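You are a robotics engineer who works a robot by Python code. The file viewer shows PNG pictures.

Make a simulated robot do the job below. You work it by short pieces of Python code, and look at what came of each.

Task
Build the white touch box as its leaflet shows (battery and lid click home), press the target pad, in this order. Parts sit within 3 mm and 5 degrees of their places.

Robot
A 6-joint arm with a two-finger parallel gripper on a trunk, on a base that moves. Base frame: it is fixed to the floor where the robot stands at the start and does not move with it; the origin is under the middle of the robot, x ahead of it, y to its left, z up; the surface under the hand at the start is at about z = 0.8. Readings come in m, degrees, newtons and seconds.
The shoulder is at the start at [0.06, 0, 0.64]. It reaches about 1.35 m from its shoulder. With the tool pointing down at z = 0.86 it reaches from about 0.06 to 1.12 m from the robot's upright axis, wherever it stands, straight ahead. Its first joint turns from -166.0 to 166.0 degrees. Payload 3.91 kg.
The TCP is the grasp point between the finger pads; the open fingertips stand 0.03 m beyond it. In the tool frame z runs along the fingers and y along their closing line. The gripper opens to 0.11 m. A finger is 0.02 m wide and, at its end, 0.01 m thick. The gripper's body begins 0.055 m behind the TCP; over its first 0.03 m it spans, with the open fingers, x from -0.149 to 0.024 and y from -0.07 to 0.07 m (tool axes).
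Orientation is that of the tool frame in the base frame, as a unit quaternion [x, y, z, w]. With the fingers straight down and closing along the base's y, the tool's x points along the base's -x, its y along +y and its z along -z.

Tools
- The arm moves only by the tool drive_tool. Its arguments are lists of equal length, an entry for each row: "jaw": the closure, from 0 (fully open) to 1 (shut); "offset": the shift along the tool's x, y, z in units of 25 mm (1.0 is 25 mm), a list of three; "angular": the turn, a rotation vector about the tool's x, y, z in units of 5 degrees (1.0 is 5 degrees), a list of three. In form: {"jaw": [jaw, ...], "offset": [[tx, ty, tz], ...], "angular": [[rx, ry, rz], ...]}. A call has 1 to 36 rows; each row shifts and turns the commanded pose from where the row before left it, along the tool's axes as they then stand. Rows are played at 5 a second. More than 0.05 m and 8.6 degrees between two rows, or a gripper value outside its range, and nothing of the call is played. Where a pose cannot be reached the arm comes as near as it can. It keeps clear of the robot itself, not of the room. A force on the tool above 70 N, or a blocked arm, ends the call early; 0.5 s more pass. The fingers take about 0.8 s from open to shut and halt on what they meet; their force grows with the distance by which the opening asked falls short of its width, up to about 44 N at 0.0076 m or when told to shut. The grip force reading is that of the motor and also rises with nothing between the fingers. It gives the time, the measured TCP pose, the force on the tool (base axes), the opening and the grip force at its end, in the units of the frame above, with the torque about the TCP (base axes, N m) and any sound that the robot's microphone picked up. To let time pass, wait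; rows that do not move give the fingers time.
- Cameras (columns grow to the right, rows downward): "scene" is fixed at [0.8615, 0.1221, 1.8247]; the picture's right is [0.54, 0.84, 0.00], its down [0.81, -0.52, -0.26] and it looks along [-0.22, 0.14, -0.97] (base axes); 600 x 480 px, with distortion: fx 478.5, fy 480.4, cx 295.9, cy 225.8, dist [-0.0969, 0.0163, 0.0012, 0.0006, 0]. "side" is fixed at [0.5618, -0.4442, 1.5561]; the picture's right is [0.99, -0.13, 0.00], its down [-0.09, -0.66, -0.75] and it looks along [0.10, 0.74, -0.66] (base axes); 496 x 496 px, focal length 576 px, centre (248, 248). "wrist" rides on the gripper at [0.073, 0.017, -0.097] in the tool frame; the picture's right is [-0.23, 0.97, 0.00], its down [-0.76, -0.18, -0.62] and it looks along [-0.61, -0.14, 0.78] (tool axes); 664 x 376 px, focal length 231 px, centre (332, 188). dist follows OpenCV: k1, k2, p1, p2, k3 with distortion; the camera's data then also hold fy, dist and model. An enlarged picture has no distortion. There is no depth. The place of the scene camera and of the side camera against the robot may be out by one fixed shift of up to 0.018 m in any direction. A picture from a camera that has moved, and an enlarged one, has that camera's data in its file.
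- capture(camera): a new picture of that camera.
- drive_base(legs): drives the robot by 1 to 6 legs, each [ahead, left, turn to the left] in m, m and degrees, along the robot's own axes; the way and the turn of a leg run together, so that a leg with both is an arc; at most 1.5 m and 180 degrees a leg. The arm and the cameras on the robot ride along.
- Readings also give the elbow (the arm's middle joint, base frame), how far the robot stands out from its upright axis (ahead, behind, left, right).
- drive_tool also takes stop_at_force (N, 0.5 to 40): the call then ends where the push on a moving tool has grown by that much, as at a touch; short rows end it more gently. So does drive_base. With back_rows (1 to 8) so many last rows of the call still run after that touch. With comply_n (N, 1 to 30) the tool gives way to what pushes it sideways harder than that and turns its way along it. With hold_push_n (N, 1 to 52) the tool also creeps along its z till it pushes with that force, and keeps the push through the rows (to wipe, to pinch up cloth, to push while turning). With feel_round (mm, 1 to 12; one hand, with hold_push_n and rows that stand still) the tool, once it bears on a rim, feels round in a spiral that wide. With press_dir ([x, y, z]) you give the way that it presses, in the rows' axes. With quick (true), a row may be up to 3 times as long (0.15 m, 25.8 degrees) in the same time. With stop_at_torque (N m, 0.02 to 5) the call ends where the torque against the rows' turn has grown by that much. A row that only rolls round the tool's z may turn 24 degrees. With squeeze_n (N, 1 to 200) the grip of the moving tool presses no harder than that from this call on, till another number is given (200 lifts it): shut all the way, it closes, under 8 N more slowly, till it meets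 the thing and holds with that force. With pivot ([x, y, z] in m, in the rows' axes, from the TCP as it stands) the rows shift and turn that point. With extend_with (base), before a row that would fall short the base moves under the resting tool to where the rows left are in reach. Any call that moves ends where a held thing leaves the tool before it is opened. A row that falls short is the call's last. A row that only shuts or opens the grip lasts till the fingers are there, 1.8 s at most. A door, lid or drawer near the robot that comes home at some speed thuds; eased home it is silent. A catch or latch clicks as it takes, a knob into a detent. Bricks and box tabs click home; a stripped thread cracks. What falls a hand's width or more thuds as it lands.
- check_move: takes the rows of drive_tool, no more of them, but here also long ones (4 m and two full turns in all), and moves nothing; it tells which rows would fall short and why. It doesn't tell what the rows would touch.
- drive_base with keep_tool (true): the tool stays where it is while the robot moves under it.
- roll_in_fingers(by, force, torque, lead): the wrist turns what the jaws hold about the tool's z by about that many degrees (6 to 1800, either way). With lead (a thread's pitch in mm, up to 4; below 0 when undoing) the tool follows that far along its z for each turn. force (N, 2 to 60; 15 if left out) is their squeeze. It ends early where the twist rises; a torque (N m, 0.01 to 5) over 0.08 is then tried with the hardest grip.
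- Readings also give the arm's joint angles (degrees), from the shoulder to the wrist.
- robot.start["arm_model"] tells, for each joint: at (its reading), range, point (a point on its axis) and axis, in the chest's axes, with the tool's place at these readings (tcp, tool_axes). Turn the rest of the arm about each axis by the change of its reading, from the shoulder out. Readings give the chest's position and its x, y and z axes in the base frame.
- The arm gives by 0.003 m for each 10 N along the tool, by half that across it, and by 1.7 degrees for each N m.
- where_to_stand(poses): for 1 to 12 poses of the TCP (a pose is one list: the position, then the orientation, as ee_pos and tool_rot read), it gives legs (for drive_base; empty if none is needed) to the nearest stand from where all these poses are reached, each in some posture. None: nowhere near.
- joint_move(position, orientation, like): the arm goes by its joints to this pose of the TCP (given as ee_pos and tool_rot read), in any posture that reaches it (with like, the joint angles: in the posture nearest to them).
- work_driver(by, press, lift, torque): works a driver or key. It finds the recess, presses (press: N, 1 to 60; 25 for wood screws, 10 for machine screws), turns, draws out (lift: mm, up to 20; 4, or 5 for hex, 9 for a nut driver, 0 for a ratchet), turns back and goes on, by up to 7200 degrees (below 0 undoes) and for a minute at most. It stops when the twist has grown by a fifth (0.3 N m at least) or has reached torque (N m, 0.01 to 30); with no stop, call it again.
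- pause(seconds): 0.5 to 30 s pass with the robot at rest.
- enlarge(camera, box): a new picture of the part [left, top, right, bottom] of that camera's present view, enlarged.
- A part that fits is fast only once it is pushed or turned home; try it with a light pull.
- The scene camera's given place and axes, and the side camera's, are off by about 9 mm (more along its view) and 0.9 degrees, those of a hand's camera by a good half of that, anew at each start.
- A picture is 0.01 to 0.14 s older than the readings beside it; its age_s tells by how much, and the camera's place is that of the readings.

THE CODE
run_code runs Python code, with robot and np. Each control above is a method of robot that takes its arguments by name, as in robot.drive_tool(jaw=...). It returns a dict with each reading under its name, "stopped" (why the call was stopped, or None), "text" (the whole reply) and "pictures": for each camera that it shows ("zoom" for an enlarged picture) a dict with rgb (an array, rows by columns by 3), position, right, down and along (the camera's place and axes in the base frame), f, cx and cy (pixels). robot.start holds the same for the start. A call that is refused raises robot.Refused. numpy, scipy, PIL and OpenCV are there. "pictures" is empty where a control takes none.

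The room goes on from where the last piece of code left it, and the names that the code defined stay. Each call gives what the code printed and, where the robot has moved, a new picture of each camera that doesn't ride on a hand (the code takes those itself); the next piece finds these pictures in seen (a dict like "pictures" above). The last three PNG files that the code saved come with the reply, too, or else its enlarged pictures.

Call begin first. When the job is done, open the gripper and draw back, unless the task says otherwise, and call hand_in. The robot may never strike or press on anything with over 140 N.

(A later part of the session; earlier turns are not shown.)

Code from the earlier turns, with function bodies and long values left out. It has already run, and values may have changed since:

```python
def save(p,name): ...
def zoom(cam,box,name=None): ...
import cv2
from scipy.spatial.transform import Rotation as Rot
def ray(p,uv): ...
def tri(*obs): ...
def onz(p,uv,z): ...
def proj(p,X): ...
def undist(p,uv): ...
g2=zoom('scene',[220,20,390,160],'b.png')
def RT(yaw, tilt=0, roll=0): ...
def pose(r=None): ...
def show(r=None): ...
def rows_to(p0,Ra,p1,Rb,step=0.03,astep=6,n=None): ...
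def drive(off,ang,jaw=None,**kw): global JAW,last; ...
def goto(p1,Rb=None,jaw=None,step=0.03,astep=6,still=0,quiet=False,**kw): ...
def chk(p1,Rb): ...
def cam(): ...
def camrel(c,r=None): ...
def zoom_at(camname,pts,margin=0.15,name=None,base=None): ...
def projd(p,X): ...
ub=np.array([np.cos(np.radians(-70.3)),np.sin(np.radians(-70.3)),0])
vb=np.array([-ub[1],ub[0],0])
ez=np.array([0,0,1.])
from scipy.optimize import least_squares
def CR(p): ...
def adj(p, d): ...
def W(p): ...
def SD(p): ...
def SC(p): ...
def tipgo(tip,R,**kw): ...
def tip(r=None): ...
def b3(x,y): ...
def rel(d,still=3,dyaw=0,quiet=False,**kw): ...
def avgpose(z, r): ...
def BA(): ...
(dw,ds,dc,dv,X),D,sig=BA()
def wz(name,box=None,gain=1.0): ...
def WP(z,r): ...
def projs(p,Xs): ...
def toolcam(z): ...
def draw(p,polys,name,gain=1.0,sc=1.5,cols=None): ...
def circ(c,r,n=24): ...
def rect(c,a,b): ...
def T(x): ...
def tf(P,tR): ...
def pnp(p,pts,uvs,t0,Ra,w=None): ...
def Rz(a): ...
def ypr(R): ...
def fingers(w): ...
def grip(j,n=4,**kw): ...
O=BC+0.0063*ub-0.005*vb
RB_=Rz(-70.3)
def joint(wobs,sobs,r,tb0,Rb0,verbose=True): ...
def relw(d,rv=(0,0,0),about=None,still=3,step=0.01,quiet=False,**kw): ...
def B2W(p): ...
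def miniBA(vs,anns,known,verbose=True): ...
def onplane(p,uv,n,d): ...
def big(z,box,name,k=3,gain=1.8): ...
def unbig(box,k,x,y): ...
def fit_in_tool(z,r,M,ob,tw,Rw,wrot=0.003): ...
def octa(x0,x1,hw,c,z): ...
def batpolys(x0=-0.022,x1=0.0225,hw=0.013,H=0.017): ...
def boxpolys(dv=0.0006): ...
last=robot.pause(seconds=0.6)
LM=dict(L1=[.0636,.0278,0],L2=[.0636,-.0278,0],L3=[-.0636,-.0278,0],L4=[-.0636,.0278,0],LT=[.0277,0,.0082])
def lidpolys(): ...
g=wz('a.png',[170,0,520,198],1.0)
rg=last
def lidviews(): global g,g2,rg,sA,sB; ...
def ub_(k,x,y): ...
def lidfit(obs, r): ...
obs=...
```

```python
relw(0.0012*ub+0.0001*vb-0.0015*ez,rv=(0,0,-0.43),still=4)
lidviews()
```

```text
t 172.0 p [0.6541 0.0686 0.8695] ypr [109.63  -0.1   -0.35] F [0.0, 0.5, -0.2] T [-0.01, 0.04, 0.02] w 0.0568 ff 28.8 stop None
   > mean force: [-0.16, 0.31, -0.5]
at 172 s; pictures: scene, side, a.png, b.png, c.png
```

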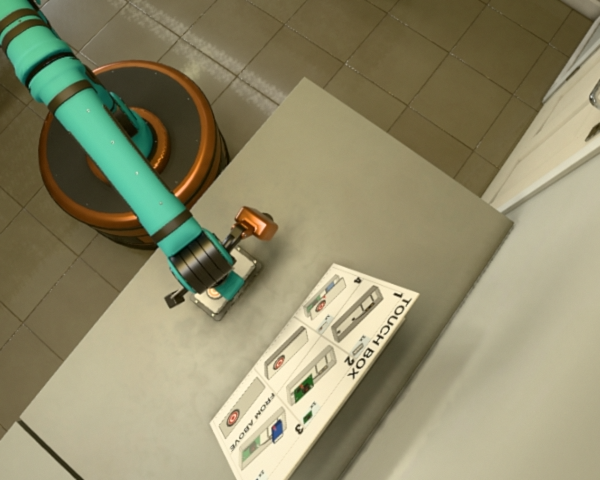

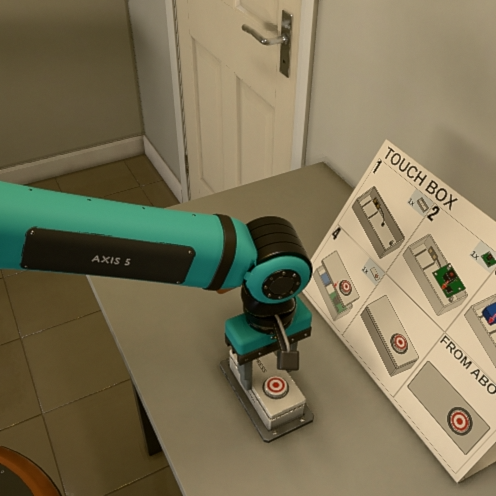

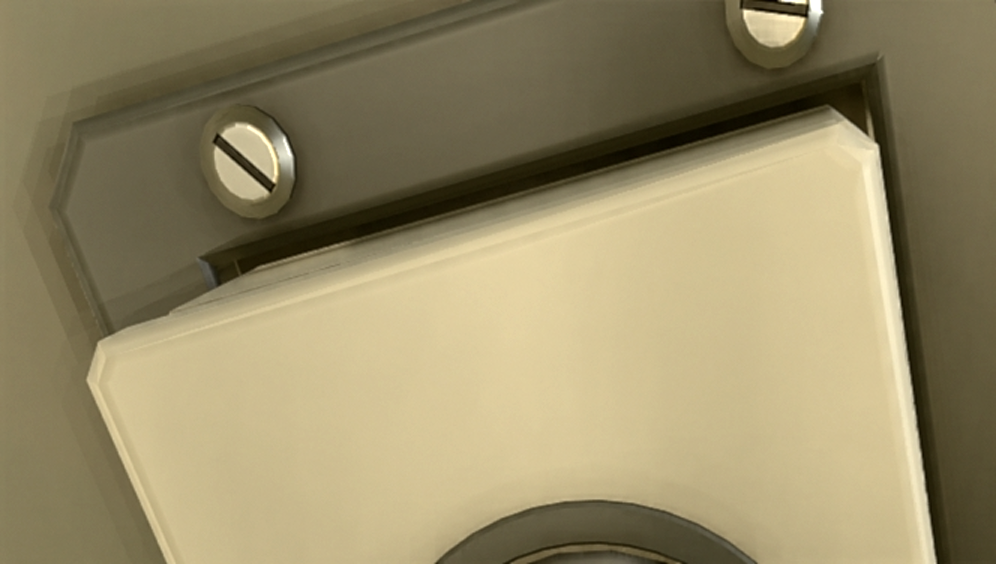

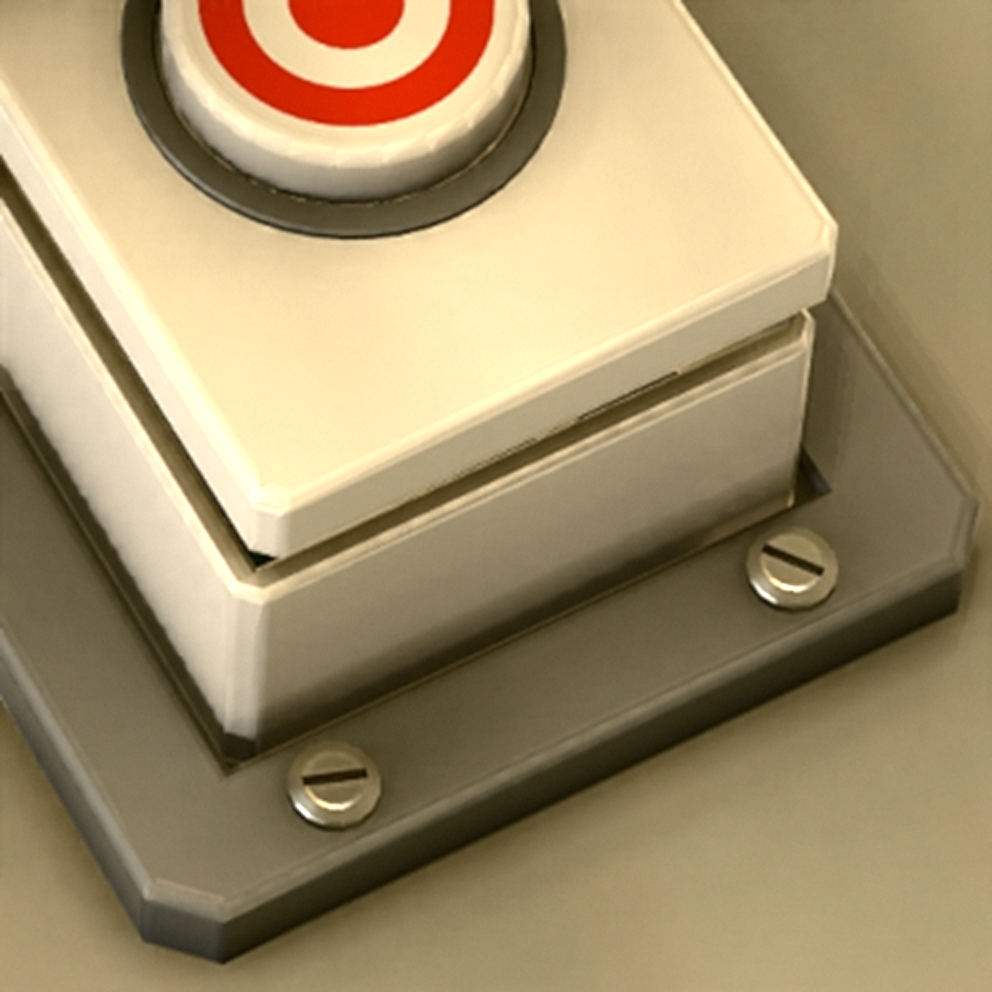

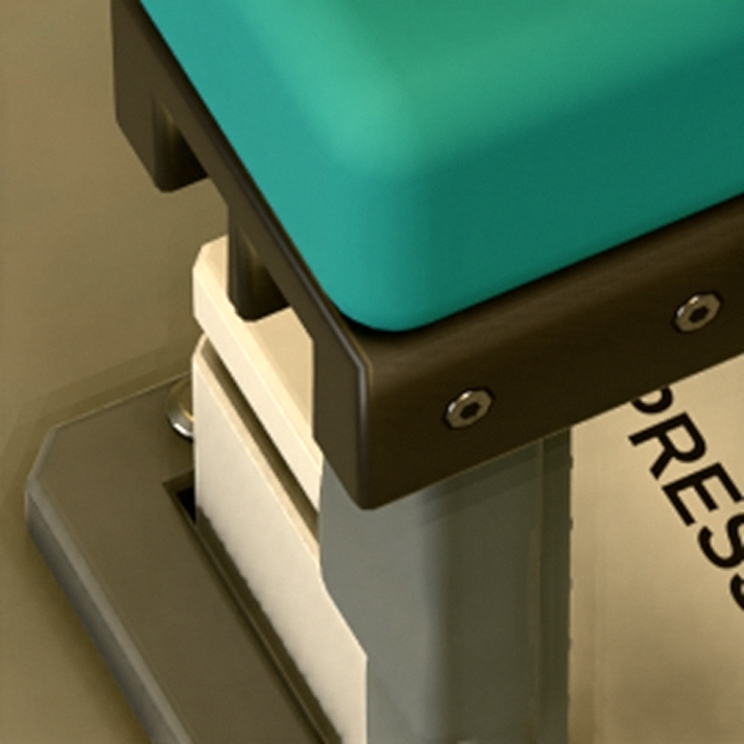

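```python
def mkobs(dA,dB,dg):
    o=[]
    for z,k,part,su,sv,t,lev,uv in obs0:
        Z={'A':sA,'B':sB,'g':g}[z]
        d=(0,0)
        if z=='A' and part=='L': d=dA
        if z=='B' and part=='L': d=dB
        if z=='g' and part!='L': d=dg
        if z=='g' and part=='B' and t=='s': continue
        o.append((Z,k,part,su,sv,t,lev,(uv[0]+d[0],uv[1]+d[1])))
    return o
obs0=[(('A' if i<13 else 'B' if i<17 else 'g'),)+o[1:] for i,o in enumerate(obs)]
x=lidfit(mkobs((15,19),(14,18),(11,20)),rg)
```

```text
res [-0.3 -0.8 -0.4  0.8 -0.2 -1.  -1.4  0.1  1.4 -0.6  1.7  0.6 -0.7  0.2  0.2  0.  -0.2 -0.3  0.2  1.   1.1  0.9 -0.4 -0.6 -0.3 -0.3 -0.8 -1.   0.6
  0.1  0.4  0.9 -0.9  0.4 -0.1 -0.2  0.4  0.4 -0.6 -1.4 -1.   0.2 -0.3 -0.2  9.   5.6  0.1 -0.8]
box [-0.623   0.5693] -0.05353682205812357 dims [ 0.7506  0.5501  0.0916 -0.1791]
lid rel box mm [0.1619 0.6865 6.1412] rot deg [0.1898 0.0087 0.3817] sig [0.1214 0.1519 0.2801] [0.2428 0.1599 0.1135]
at 172 s; pictures: none, as the robot has not moved
```

```python
gp,sAp,sBp=g,sA,sB
relw(-0.0006*vb-0.0003*ez,rv=(0,0,-0.35),still=4)
lidviews()
def shift(a,b,box):
    A=cv2.cvtColor(a['rgb'],cv2.COLOR_RGB2GRAY).astype('float32');B=cv2.cvtColor(b['rgb'],cv2.COLOR_RGB2GRAY).astype('float32')
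    m=cv2.matchTemplate(B,A[box[1]:box[3],box[0]:box[2]],cv2.TM_CCOEFF_NORMED); _,v,_,l=cv2.minMaxLoc(m)
    x,y=l; dx=0.5*(m[y,x-1]-m[y,x+1])/(m[y,x-1]-2*m[y,x]+m[y,x+1]); dy=0.5*(m[y-1,x]-m[y+1,x])/(m[y-1,x]-2*m[y,x]+m[y+1,x])
    return np.array([x+dx-box[0],y+dy-box[1]]),v
print(shift(sAp,sA,[90,40,290,125]),shift(sBp,sB,[110,130,220,205]),shift(gp,g,[120,60,210,150]),shift(gp,g,[470,15,560,50]))
```

```text
t 173.1 p [0.6536 0.0685 0.8691] ypr [109.06  -0.13  -0.19] F [0.2, -0.7, -0.7] T [-0.03, 0.02, 0.0] w 0.0568 ff 29.6 stop None
   > mean force: [0.01, -0.11, -0.28]
(array([-4.0514,  2.4739], dtype=float32), 0.9915216565132141) (array([-4.0734,  1.7298], dtype=float32), 0.9550225734710693) (array([-9.0031,  3.8629], dtype=float32), 0.9953902363777161) (array([-10.0879,  -0.3163], dtype=float32), 0.9938037991523743)
at 173 s; pictures: scene, side, a.png, b.png, c.png
```

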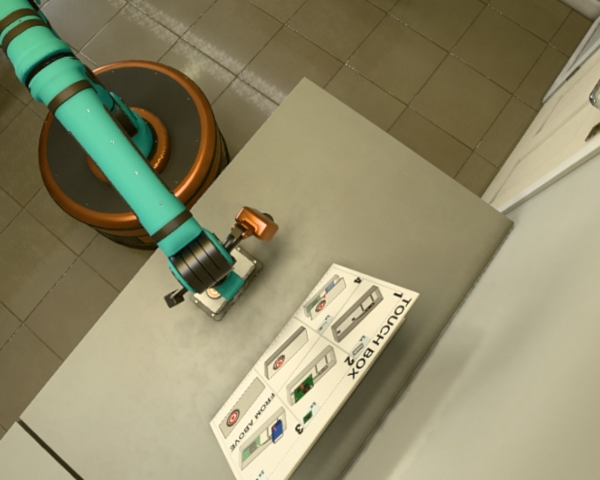

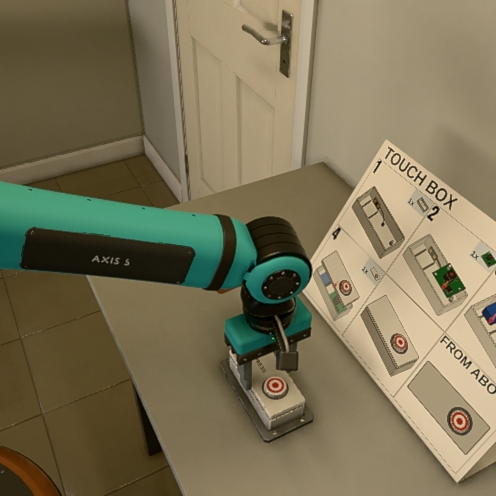

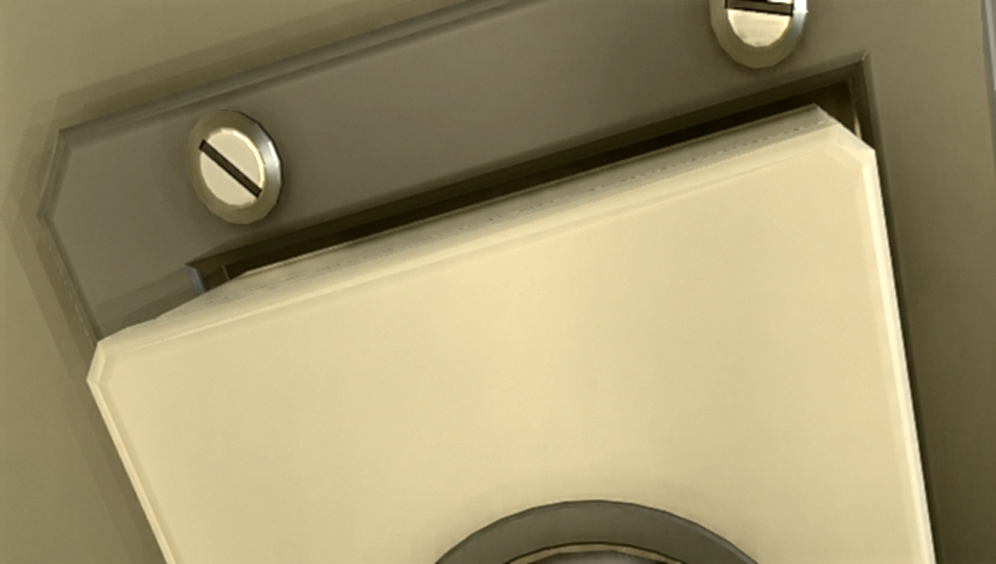

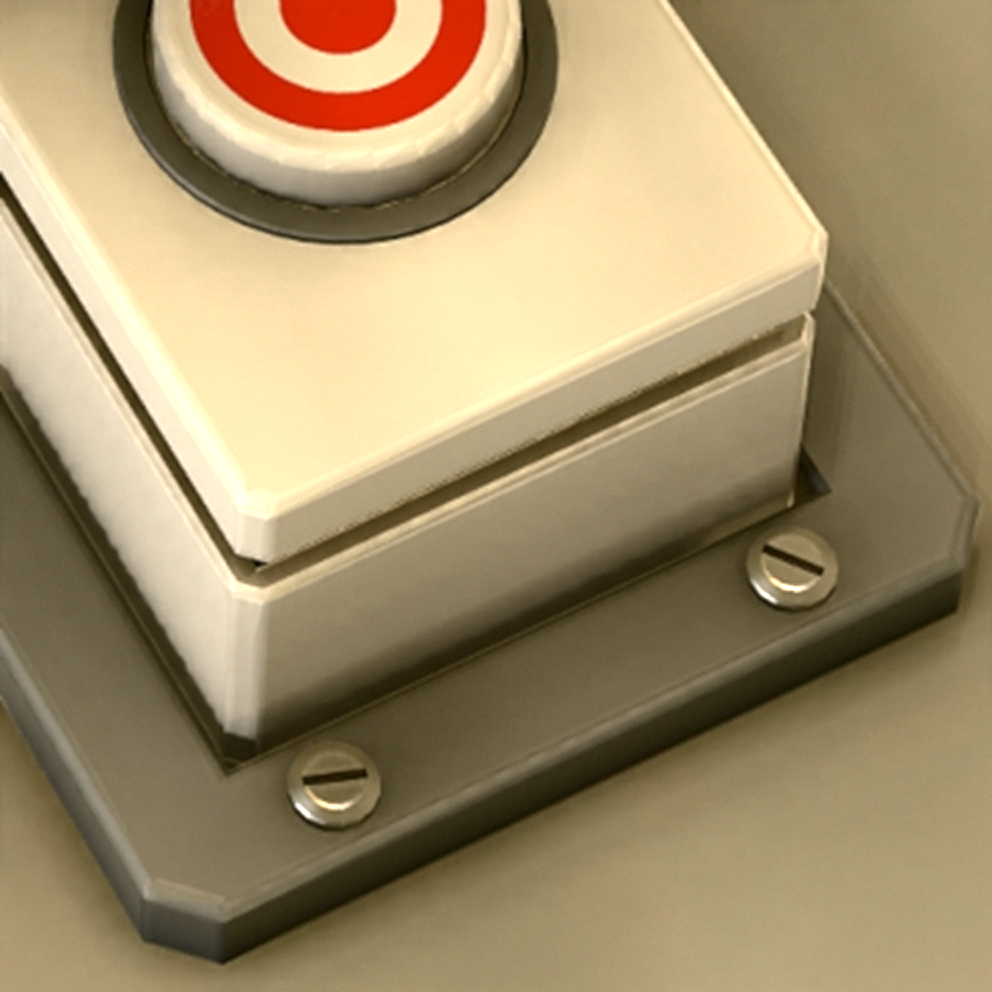

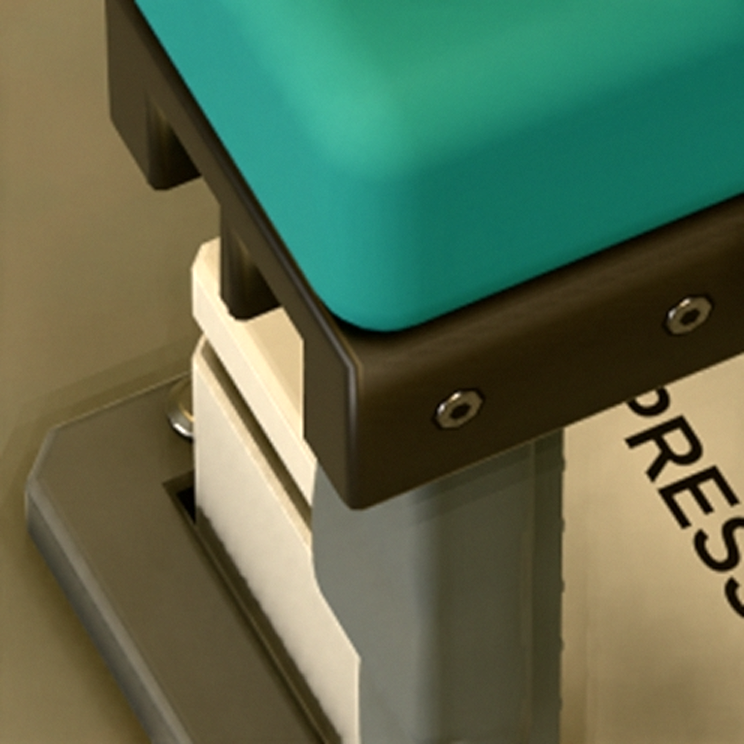

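```python
r=relw(-0.008*ez,step=0.001,stop_at_force=5,still=0); print(tip())
last=robot.pause(seconds=0.6); show()
lidviews()
```

```text
t 175.7 p [0.6523 0.0671 0.8629] ypr [109.06  -0.07  -0.09] F [-0.6, 0.6, -0.2] T [-0.06, 0.01, 0.01] w 0.0568 ff 29.0 stop stopped in row 9: the force on the tool changed by as much as was asked; the commanded pose now lies on the row's line, as far along as the tool got
[0.6523 0.0671 0.8329]
t 176.3 p [0.6523 0.067  0.863 ] ypr [109.06  -0.07  -0.09] F [-0.2, 1.3, 1.8] T [-0.08, 0.01, -0.03] w 0.0568 ff 28.3 stop None
   > mean force: [-0.43, 0.66, 1.08]
at 176 s; pictures: scene, side, a.png, b.png, c.png
```

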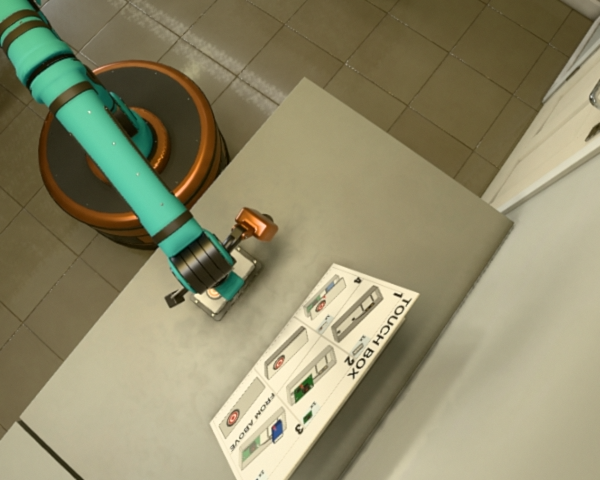

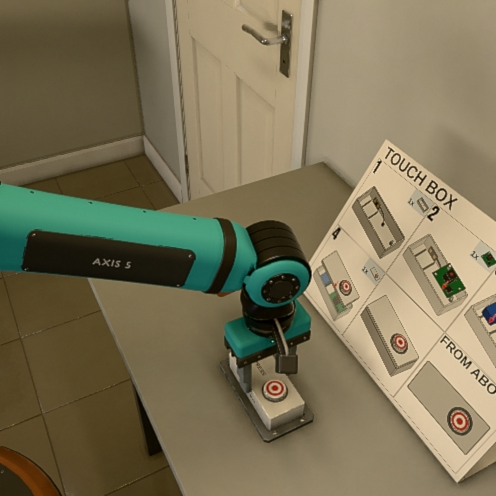

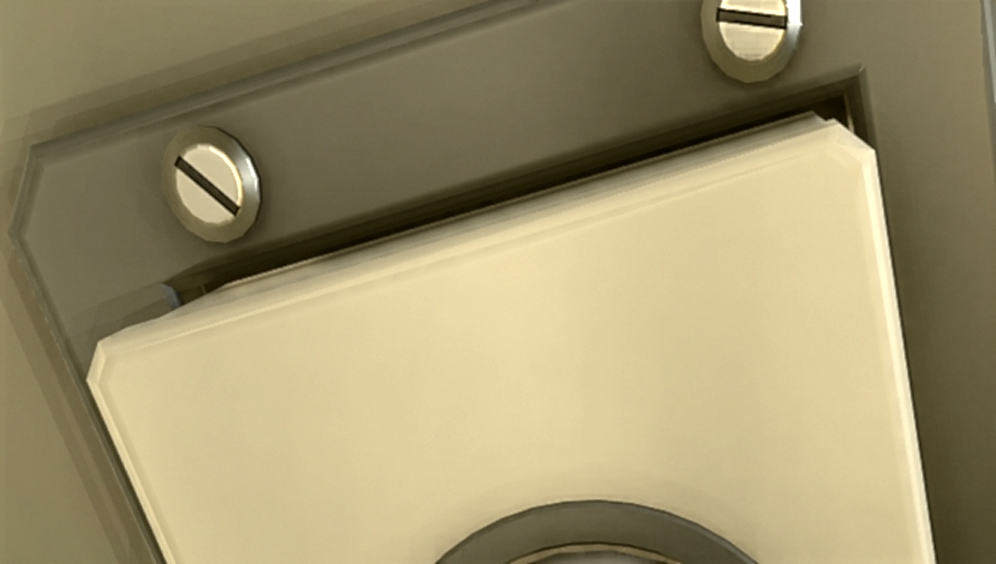

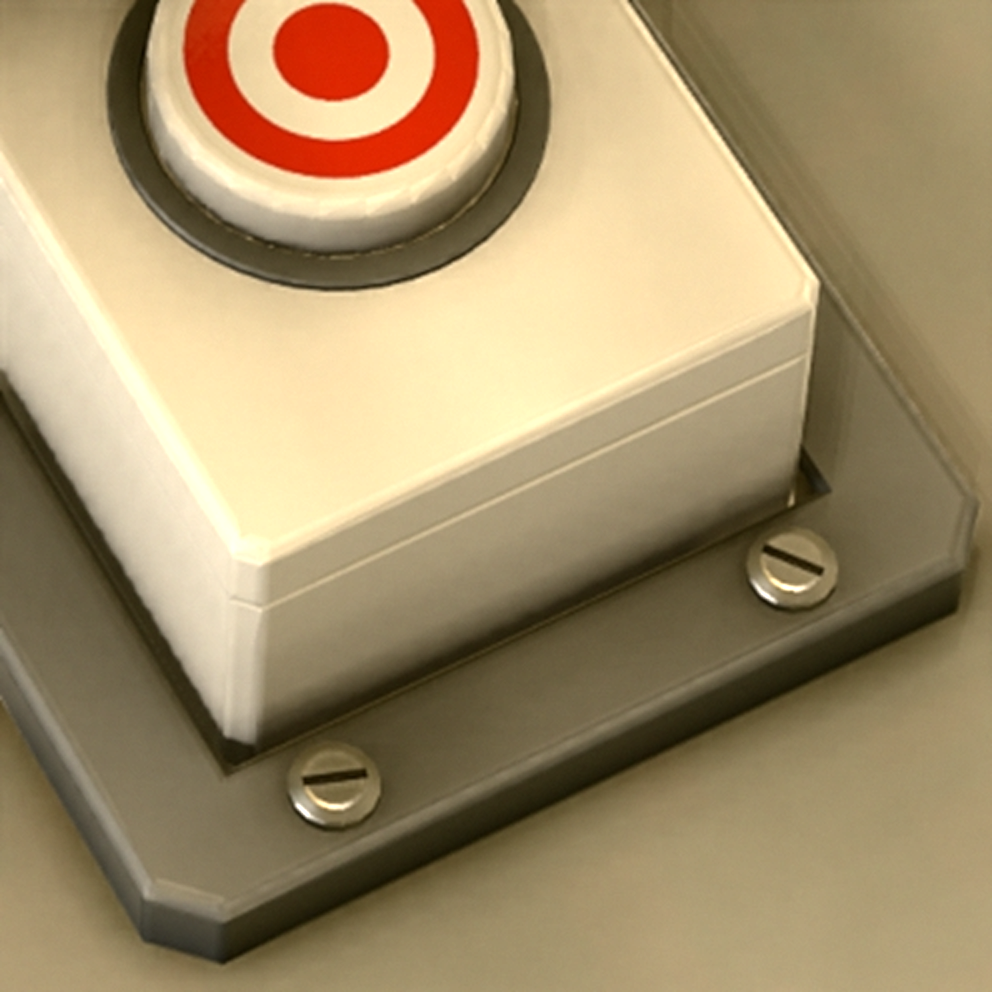

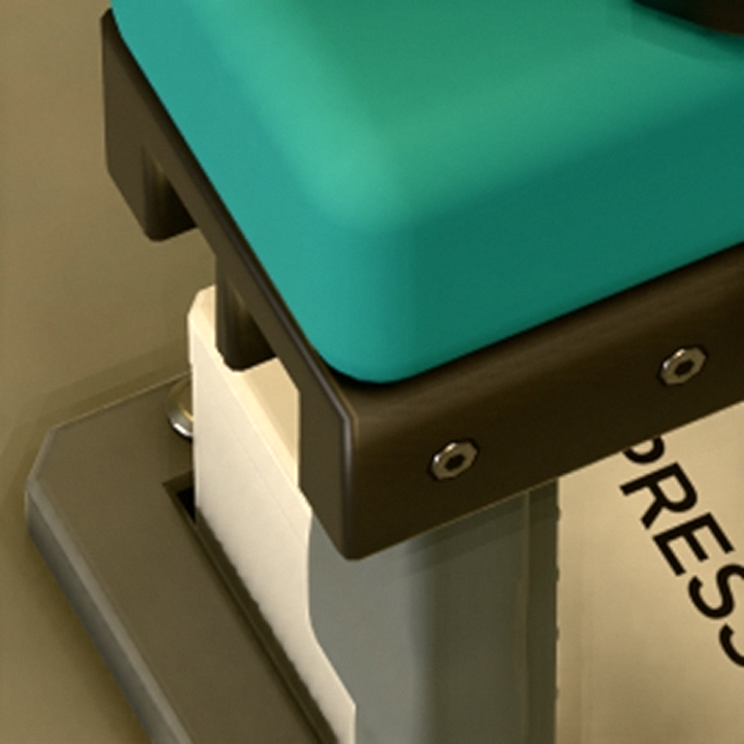

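```python
r=relw(-0.007*ez,step=0.001,stop_at_force=18,still=0); print(tip())
last=robot.pause(seconds=0.6); show()
lidviews()
```

```text
t 178.1 p [0.6526 0.0673 0.8628] ypr [109.06  -0.04  -0.25] F [0.8, -0.6, 17.3] T [-0.12, 0.16, 0.0] w 0.0568 ff 29.3 stop None
   > heard: snap
[0.6527 0.0674 0.8328]
t 178.7 p [0.6527 0.0674 0.8628] ypr [109.06  -0.07  -0.09] F [0.8, -0.9, 18.5] T [-0.12, 0.1, 0.02] w 0.0568 ff 29.1 stop None
   > mean force: [0.19, -0.65, 17.86]
at 179 s; pictures: scene, side, a.png, b.png, c.png
```

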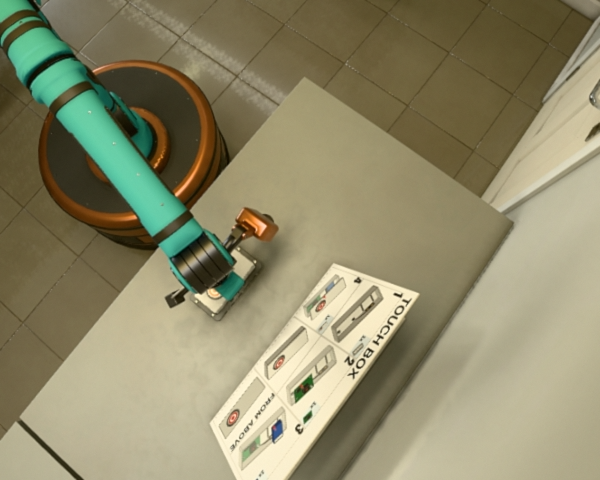

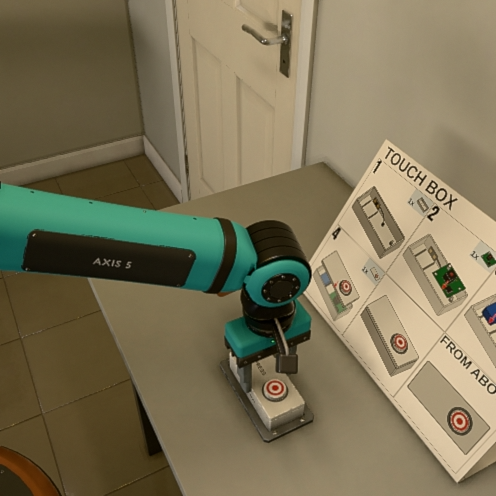

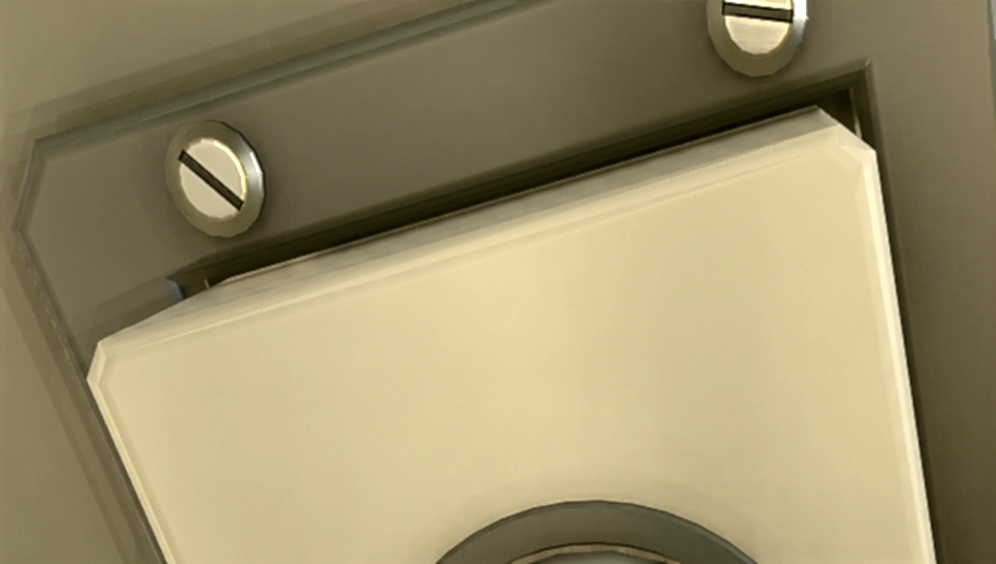

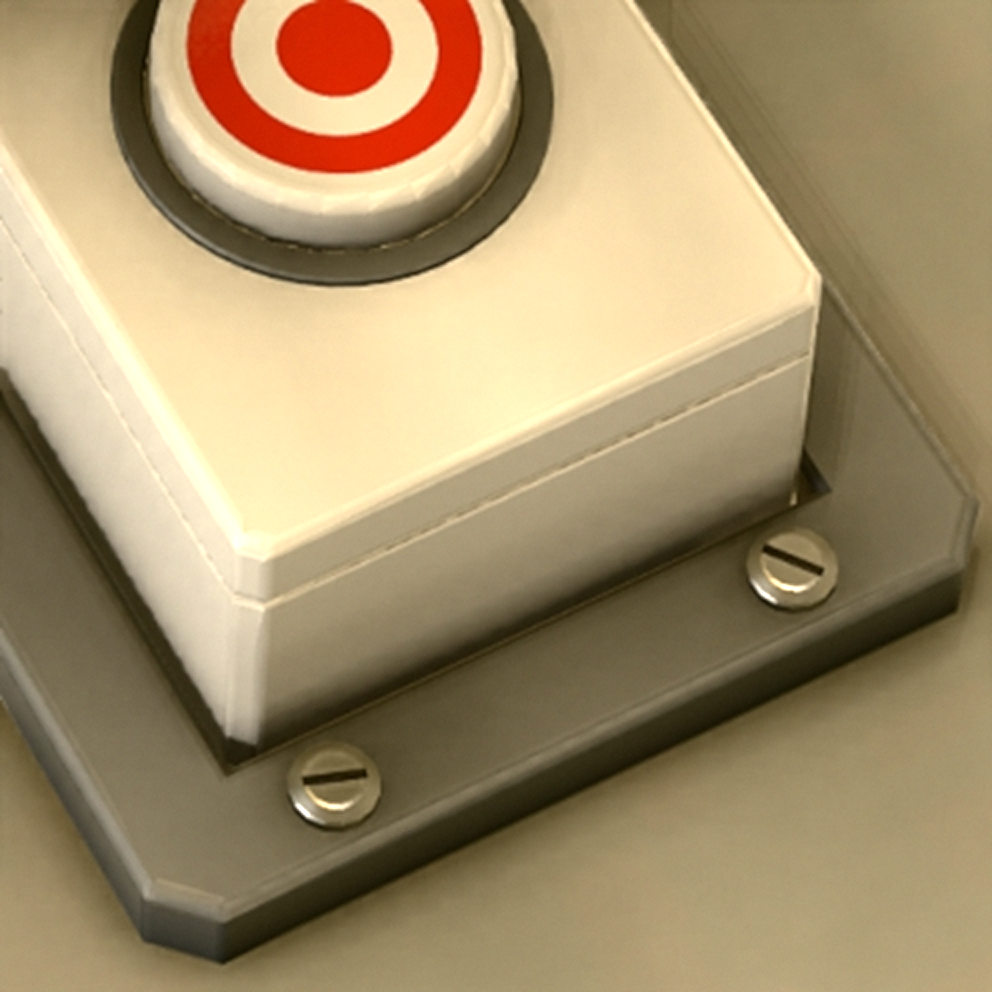

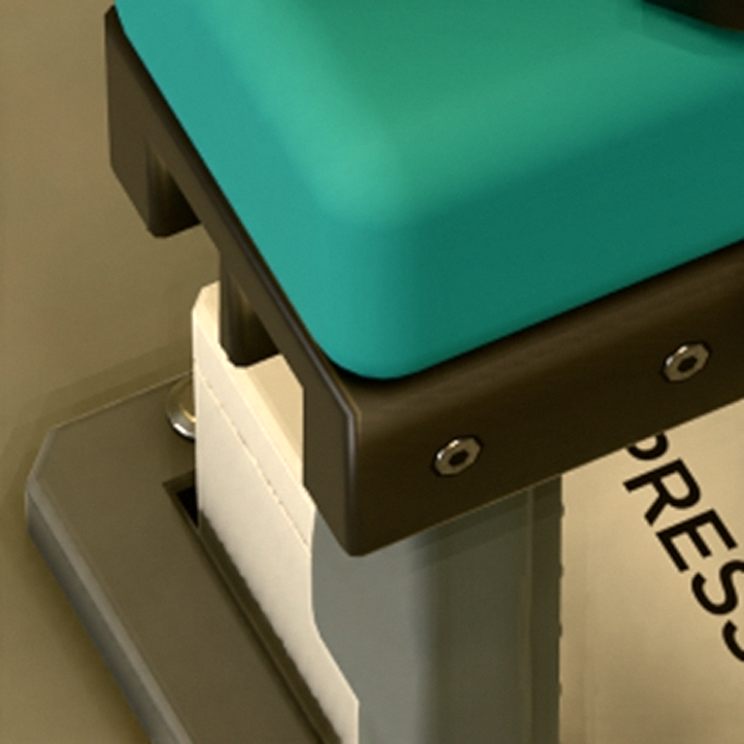

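```python
relw(0.0052*ez,step=0.001,still=3)
grip(0.35,n=4)
relw(0.015*ez,step=0.003,stop_at_force=5,still=0)
relw(0.035*ez,step=0.015,still=1)
grip(1.0,n=9,squeeze_n=15)
padc=B2W([0.0272,0.0006,0.045])
tipgo(padc+0.012*ez,RT(109.7),step=0.01,still=3); print(tip()-padc)
g=wz('a.png',[230,70,430,183],1.0); rg=last
s=zoom('side',[210,330,320,445],'c.png')
```

```text
t 180.6 p [0.6523 0.0687 0.8626] ypr [109.06  -0.07  -0.09] F [1.5, 0.2, 2.5] T [-0.08, 0.05, 0.01] w 0.0568 ff 28.5 stop None
   > mean force: [1.53, -0.35, 3.57]
t 181.8 p [0.6535 0.0682 0.8618] ypr [109.12  -0.2   -0.28] F [-0.7, 0.9, 0.5] T [0.01, -0.04, 0.01] w 0.0718 ff 0.2 stop None
   > mean force: [0.11, -0.14, 0.58]
t 183.4 p [0.653  0.0687 0.8774] ypr [109.12  -0.2   -0.28] F [0.5, 0.5, -0.5] T [-0.01, -0.02, -0.01] w 0.0718 ff 0.1 stop None
t 184.5 p [0.6521 0.0671 0.9119] ypr [109.28  -0.2   -0.28] F [0.1, -1.4, 0.6] T [0.01, -0.02, 0.02] w 0.0718 ff 0.0 stop None
t 190.9 p [0.6523 0.0685 0.9124] ypr [109.22  -0.25   0.04] F [-0.6, 0.1, 0.3] T [0.0, -0.02, -0.02] w 0.0 ff 0.1 stop None
   > mean force: [0.05, -0.03, 0.06]
t 192.4 p [0.6627 0.0422 0.8874] ypr [109.63   0.06  -0.32] F [0.3, -0.3, -0.5] T [0.0, -0.02, 0.02] w 0.0 ff 0.1 stop None
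   > mean force: [0.08, -0.09, 0.02]
[ 0.0002 -0.0007  0.0124]
at 192 s; pictures: scene, side, a.png, c.png
```

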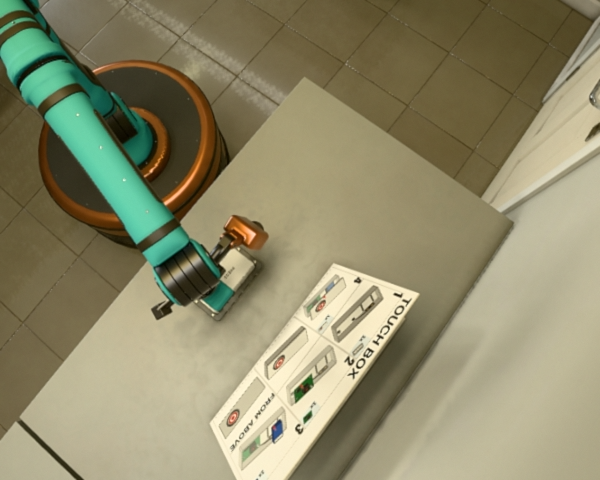

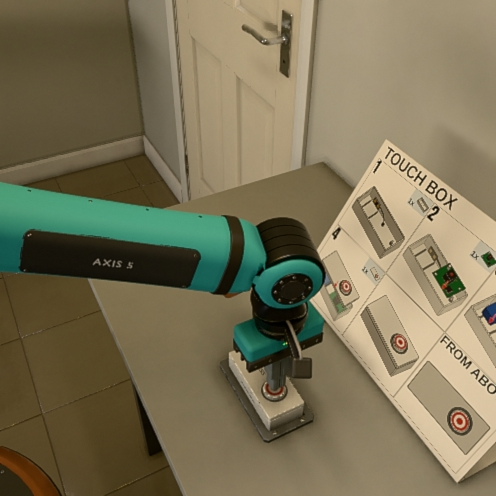

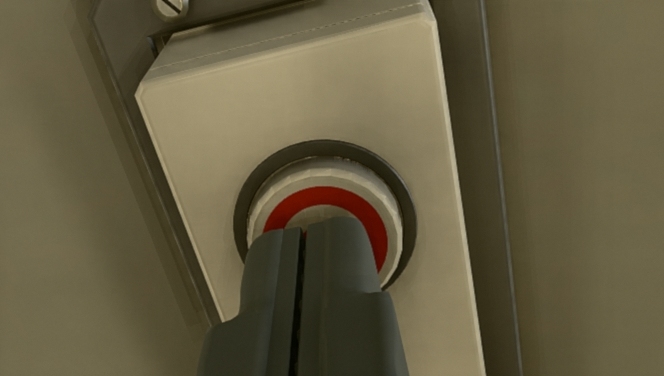

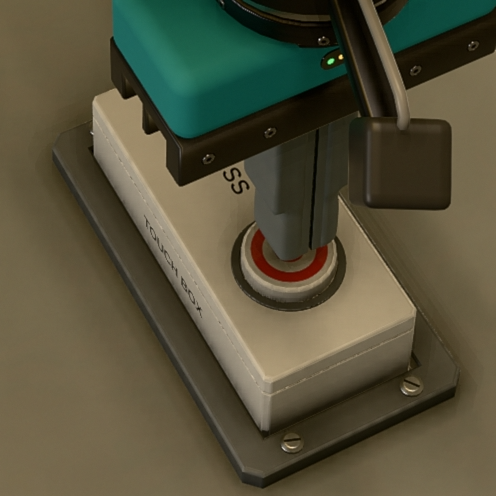

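```python
s_before=s
relw(-0.008*ez,step=0.002,stop_at_force=3,still=0)
r=relw(-0.012*ez,step=0.001,stop_at_force=7,still=0); print(tip()); print(r['text'])
g=wz('a.png',[230,70,430,183],1.0)
s=zoom('side',[210,330,320,445],'c.png')
```

```text
t 193.9 p [0.6637 0.0439 0.8796] ypr [109.63   0.06  -0.32] F [0.0, 0.7, 0.3] T [-0.03, 0.01, 0.01] w 0.0 ff 0.0 stop None
t 196.8 p [0.6643 0.0424 0.8714] ypr [109.63   0.06  -0.32] F [-0.3, -0.5, 1.5] T [-0.02, -0.01, 0.02] w 0.0 ff 0.0 stop stopped in row 12: the force on the tool changed by as much as was asked; the commanded pose now lies on the row's line, as far along as the tool got
   > heard: click
[0.6645 0.0424 0.8414]
time: 196.8
ee_pos: [0.6643, 0.0424, 0.8714]
tool_rot: [0.817, -0.576, 0.002, -0.002]
wrist_force: [-0.3, -0.5, 1.5]
torque: [-0.02, -0.01, 0.02]
gripper_width: 0.0
finger_force: 0.0
joint angles: [-4.1, 2.6, 0.0, 108.1, -0.1, 68.9, -105.5]
elbow: [0.1332, 0.0032, 1.2287]
joints allow a turn about the tool's z of: [270.0, -60.0]
robot x, y, heading: [-0.0023, -0.0019, -0.0]
stands out: [0.725, 0.305, 0.305, 0.305]
chest position: [0.0622, -0.0002, 0.6397]
chest axes: [[1.0, 0.0, -0.0031], [0.0, 1.0, -0.0001], [0.0031, 0.0001, 1.0]]
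heard: click
stopped in row 12: the force on the tool changed by as much as was asked; the commanded pose now lies on the row's line, as far along as the tool got
at 197 s; pictures: scene, side, a.png, c.png
```

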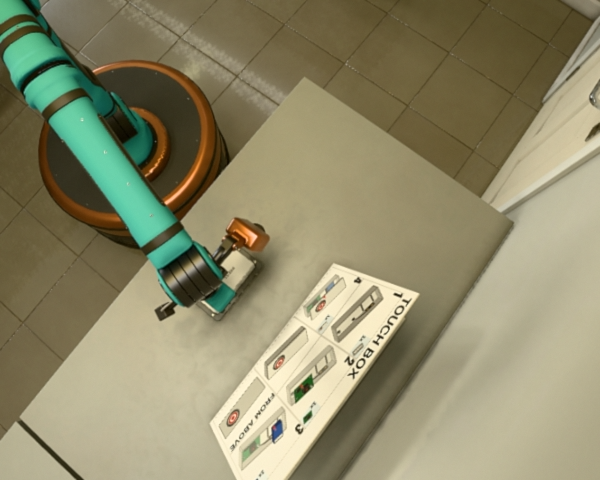

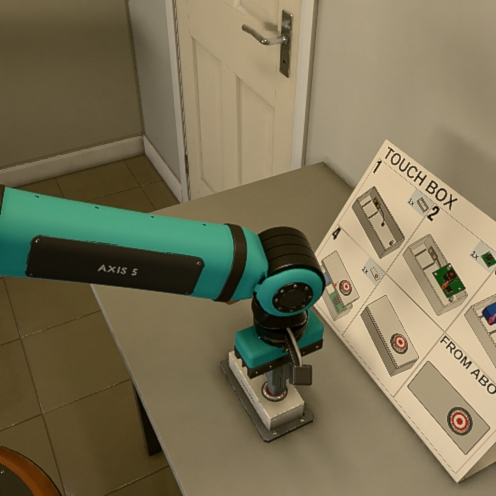

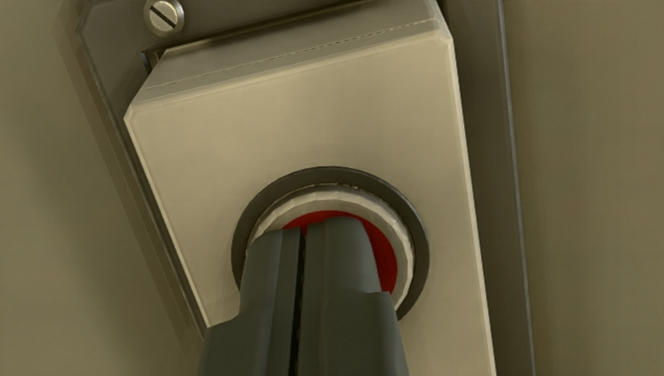

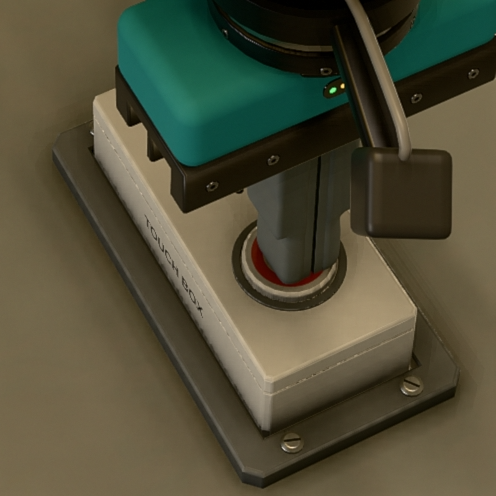

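```python
relw(0.02*ez,step=0.004,still=0)
relw(0.09*ez,step=0.02,still=0)
grip(0.0,n=5,squeeze_n=200)
tipgo([0.50,0.28,1.05],RT(60),step=0.03,still=3)
last=robot.pause(seconds=1.5); show()
sf=zoom('side',[210,335,320,445],'a.png')
sc_=zoom('scene',[185,235,305,330],'b.png')
zl=zoom('side',[350,280,496,490],'c.png')
```

```text
t 198.3 p [0.6637 0.044  0.891 ] ypr [109.63   0.06  -0.32] F [0.3, -0.5, 0.2] T [-0.04, 0.02, 0.05] w 0.0 ff 0.1 stop None
t 199.9 p [0.6633 0.0431 0.9813] ypr [109.63   0.06  -0.32] F [0.2, -0.2, -0.4] T [-0.01, -0.01, 0.0] w 0.0 ff 0.1 stop None
t 201.7 p [0.6631 0.043  0.9814] ypr [109.63   0.12  -0.23] F [-0.2, -0.3, -0.9] T [-0.03, 0.07, -0.01] w 0.1097 ff 0.0 stop None
   > mean force: [0.05, 0.01, 0.01]
t 204.8 p [0.5027 0.278  1.0803] ypr [59.9  -0.2  -0.11] F [0.5, -0.3, 0.0] T [0.02, 0.0, -0.03] w 0.1097 ff 0.1 stop None
   > mean force: [-0.22, 0.22, 0.47]
t 206.3 p [0.5028 0.2779 1.0803] ypr [59.9  -0.2  -0.11] F [0.0, 0.5, 0.2] T [-0.01, 0.0, -0.01] w 0.1097 ff 0.1 stop None
   > mean force: [-0.05, 0.06, -0.16]
at 206 s; pictures: scene, side, a.png, b.png, c.png
```

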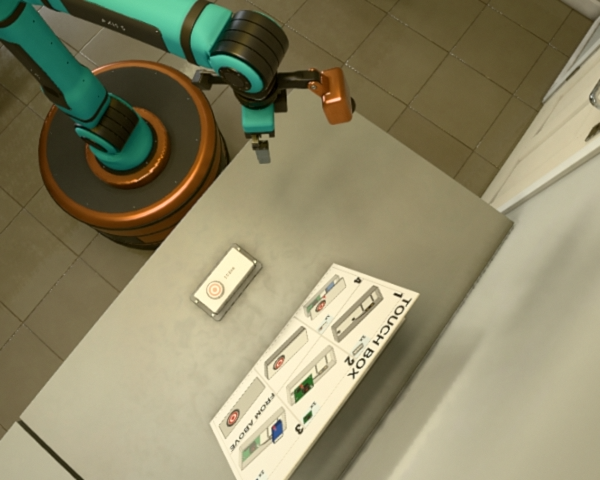

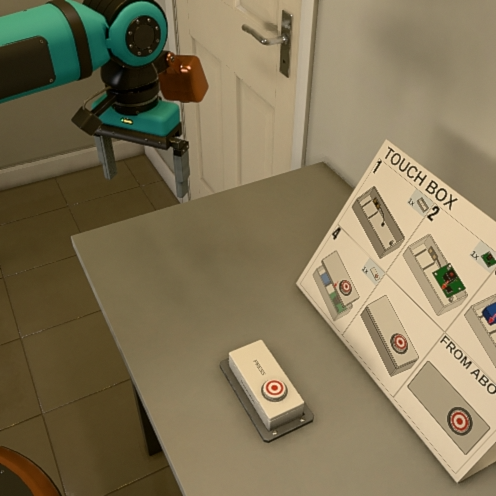

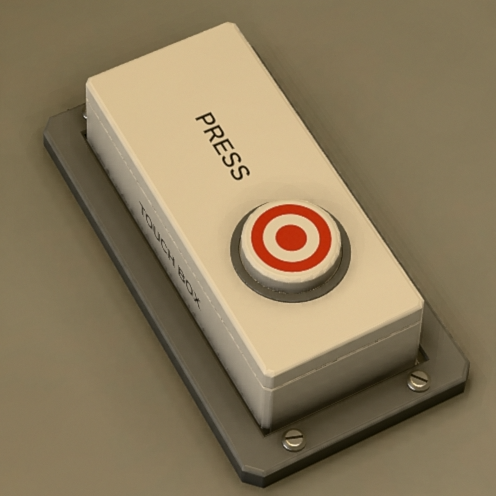

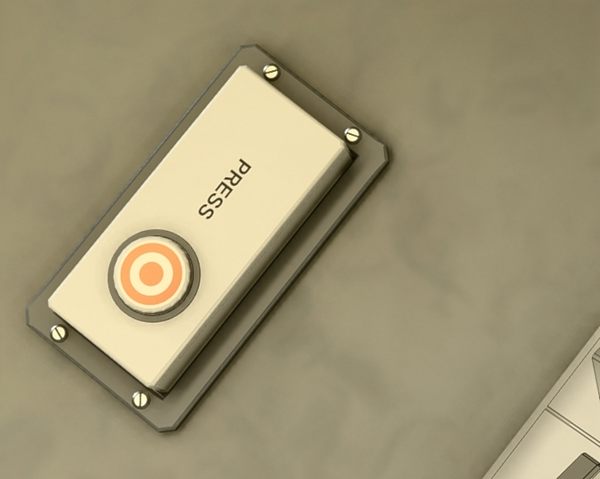

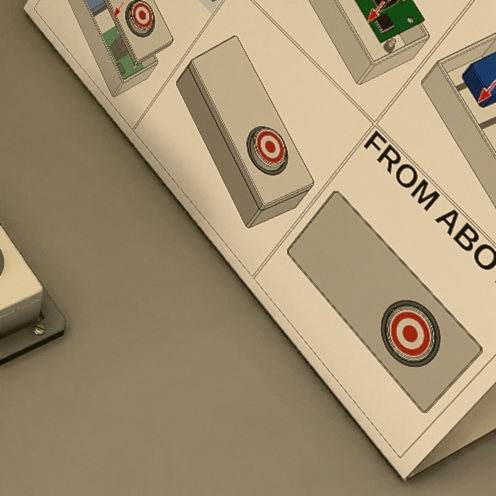

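Request:
hand_in()

```text
Handed in.
```

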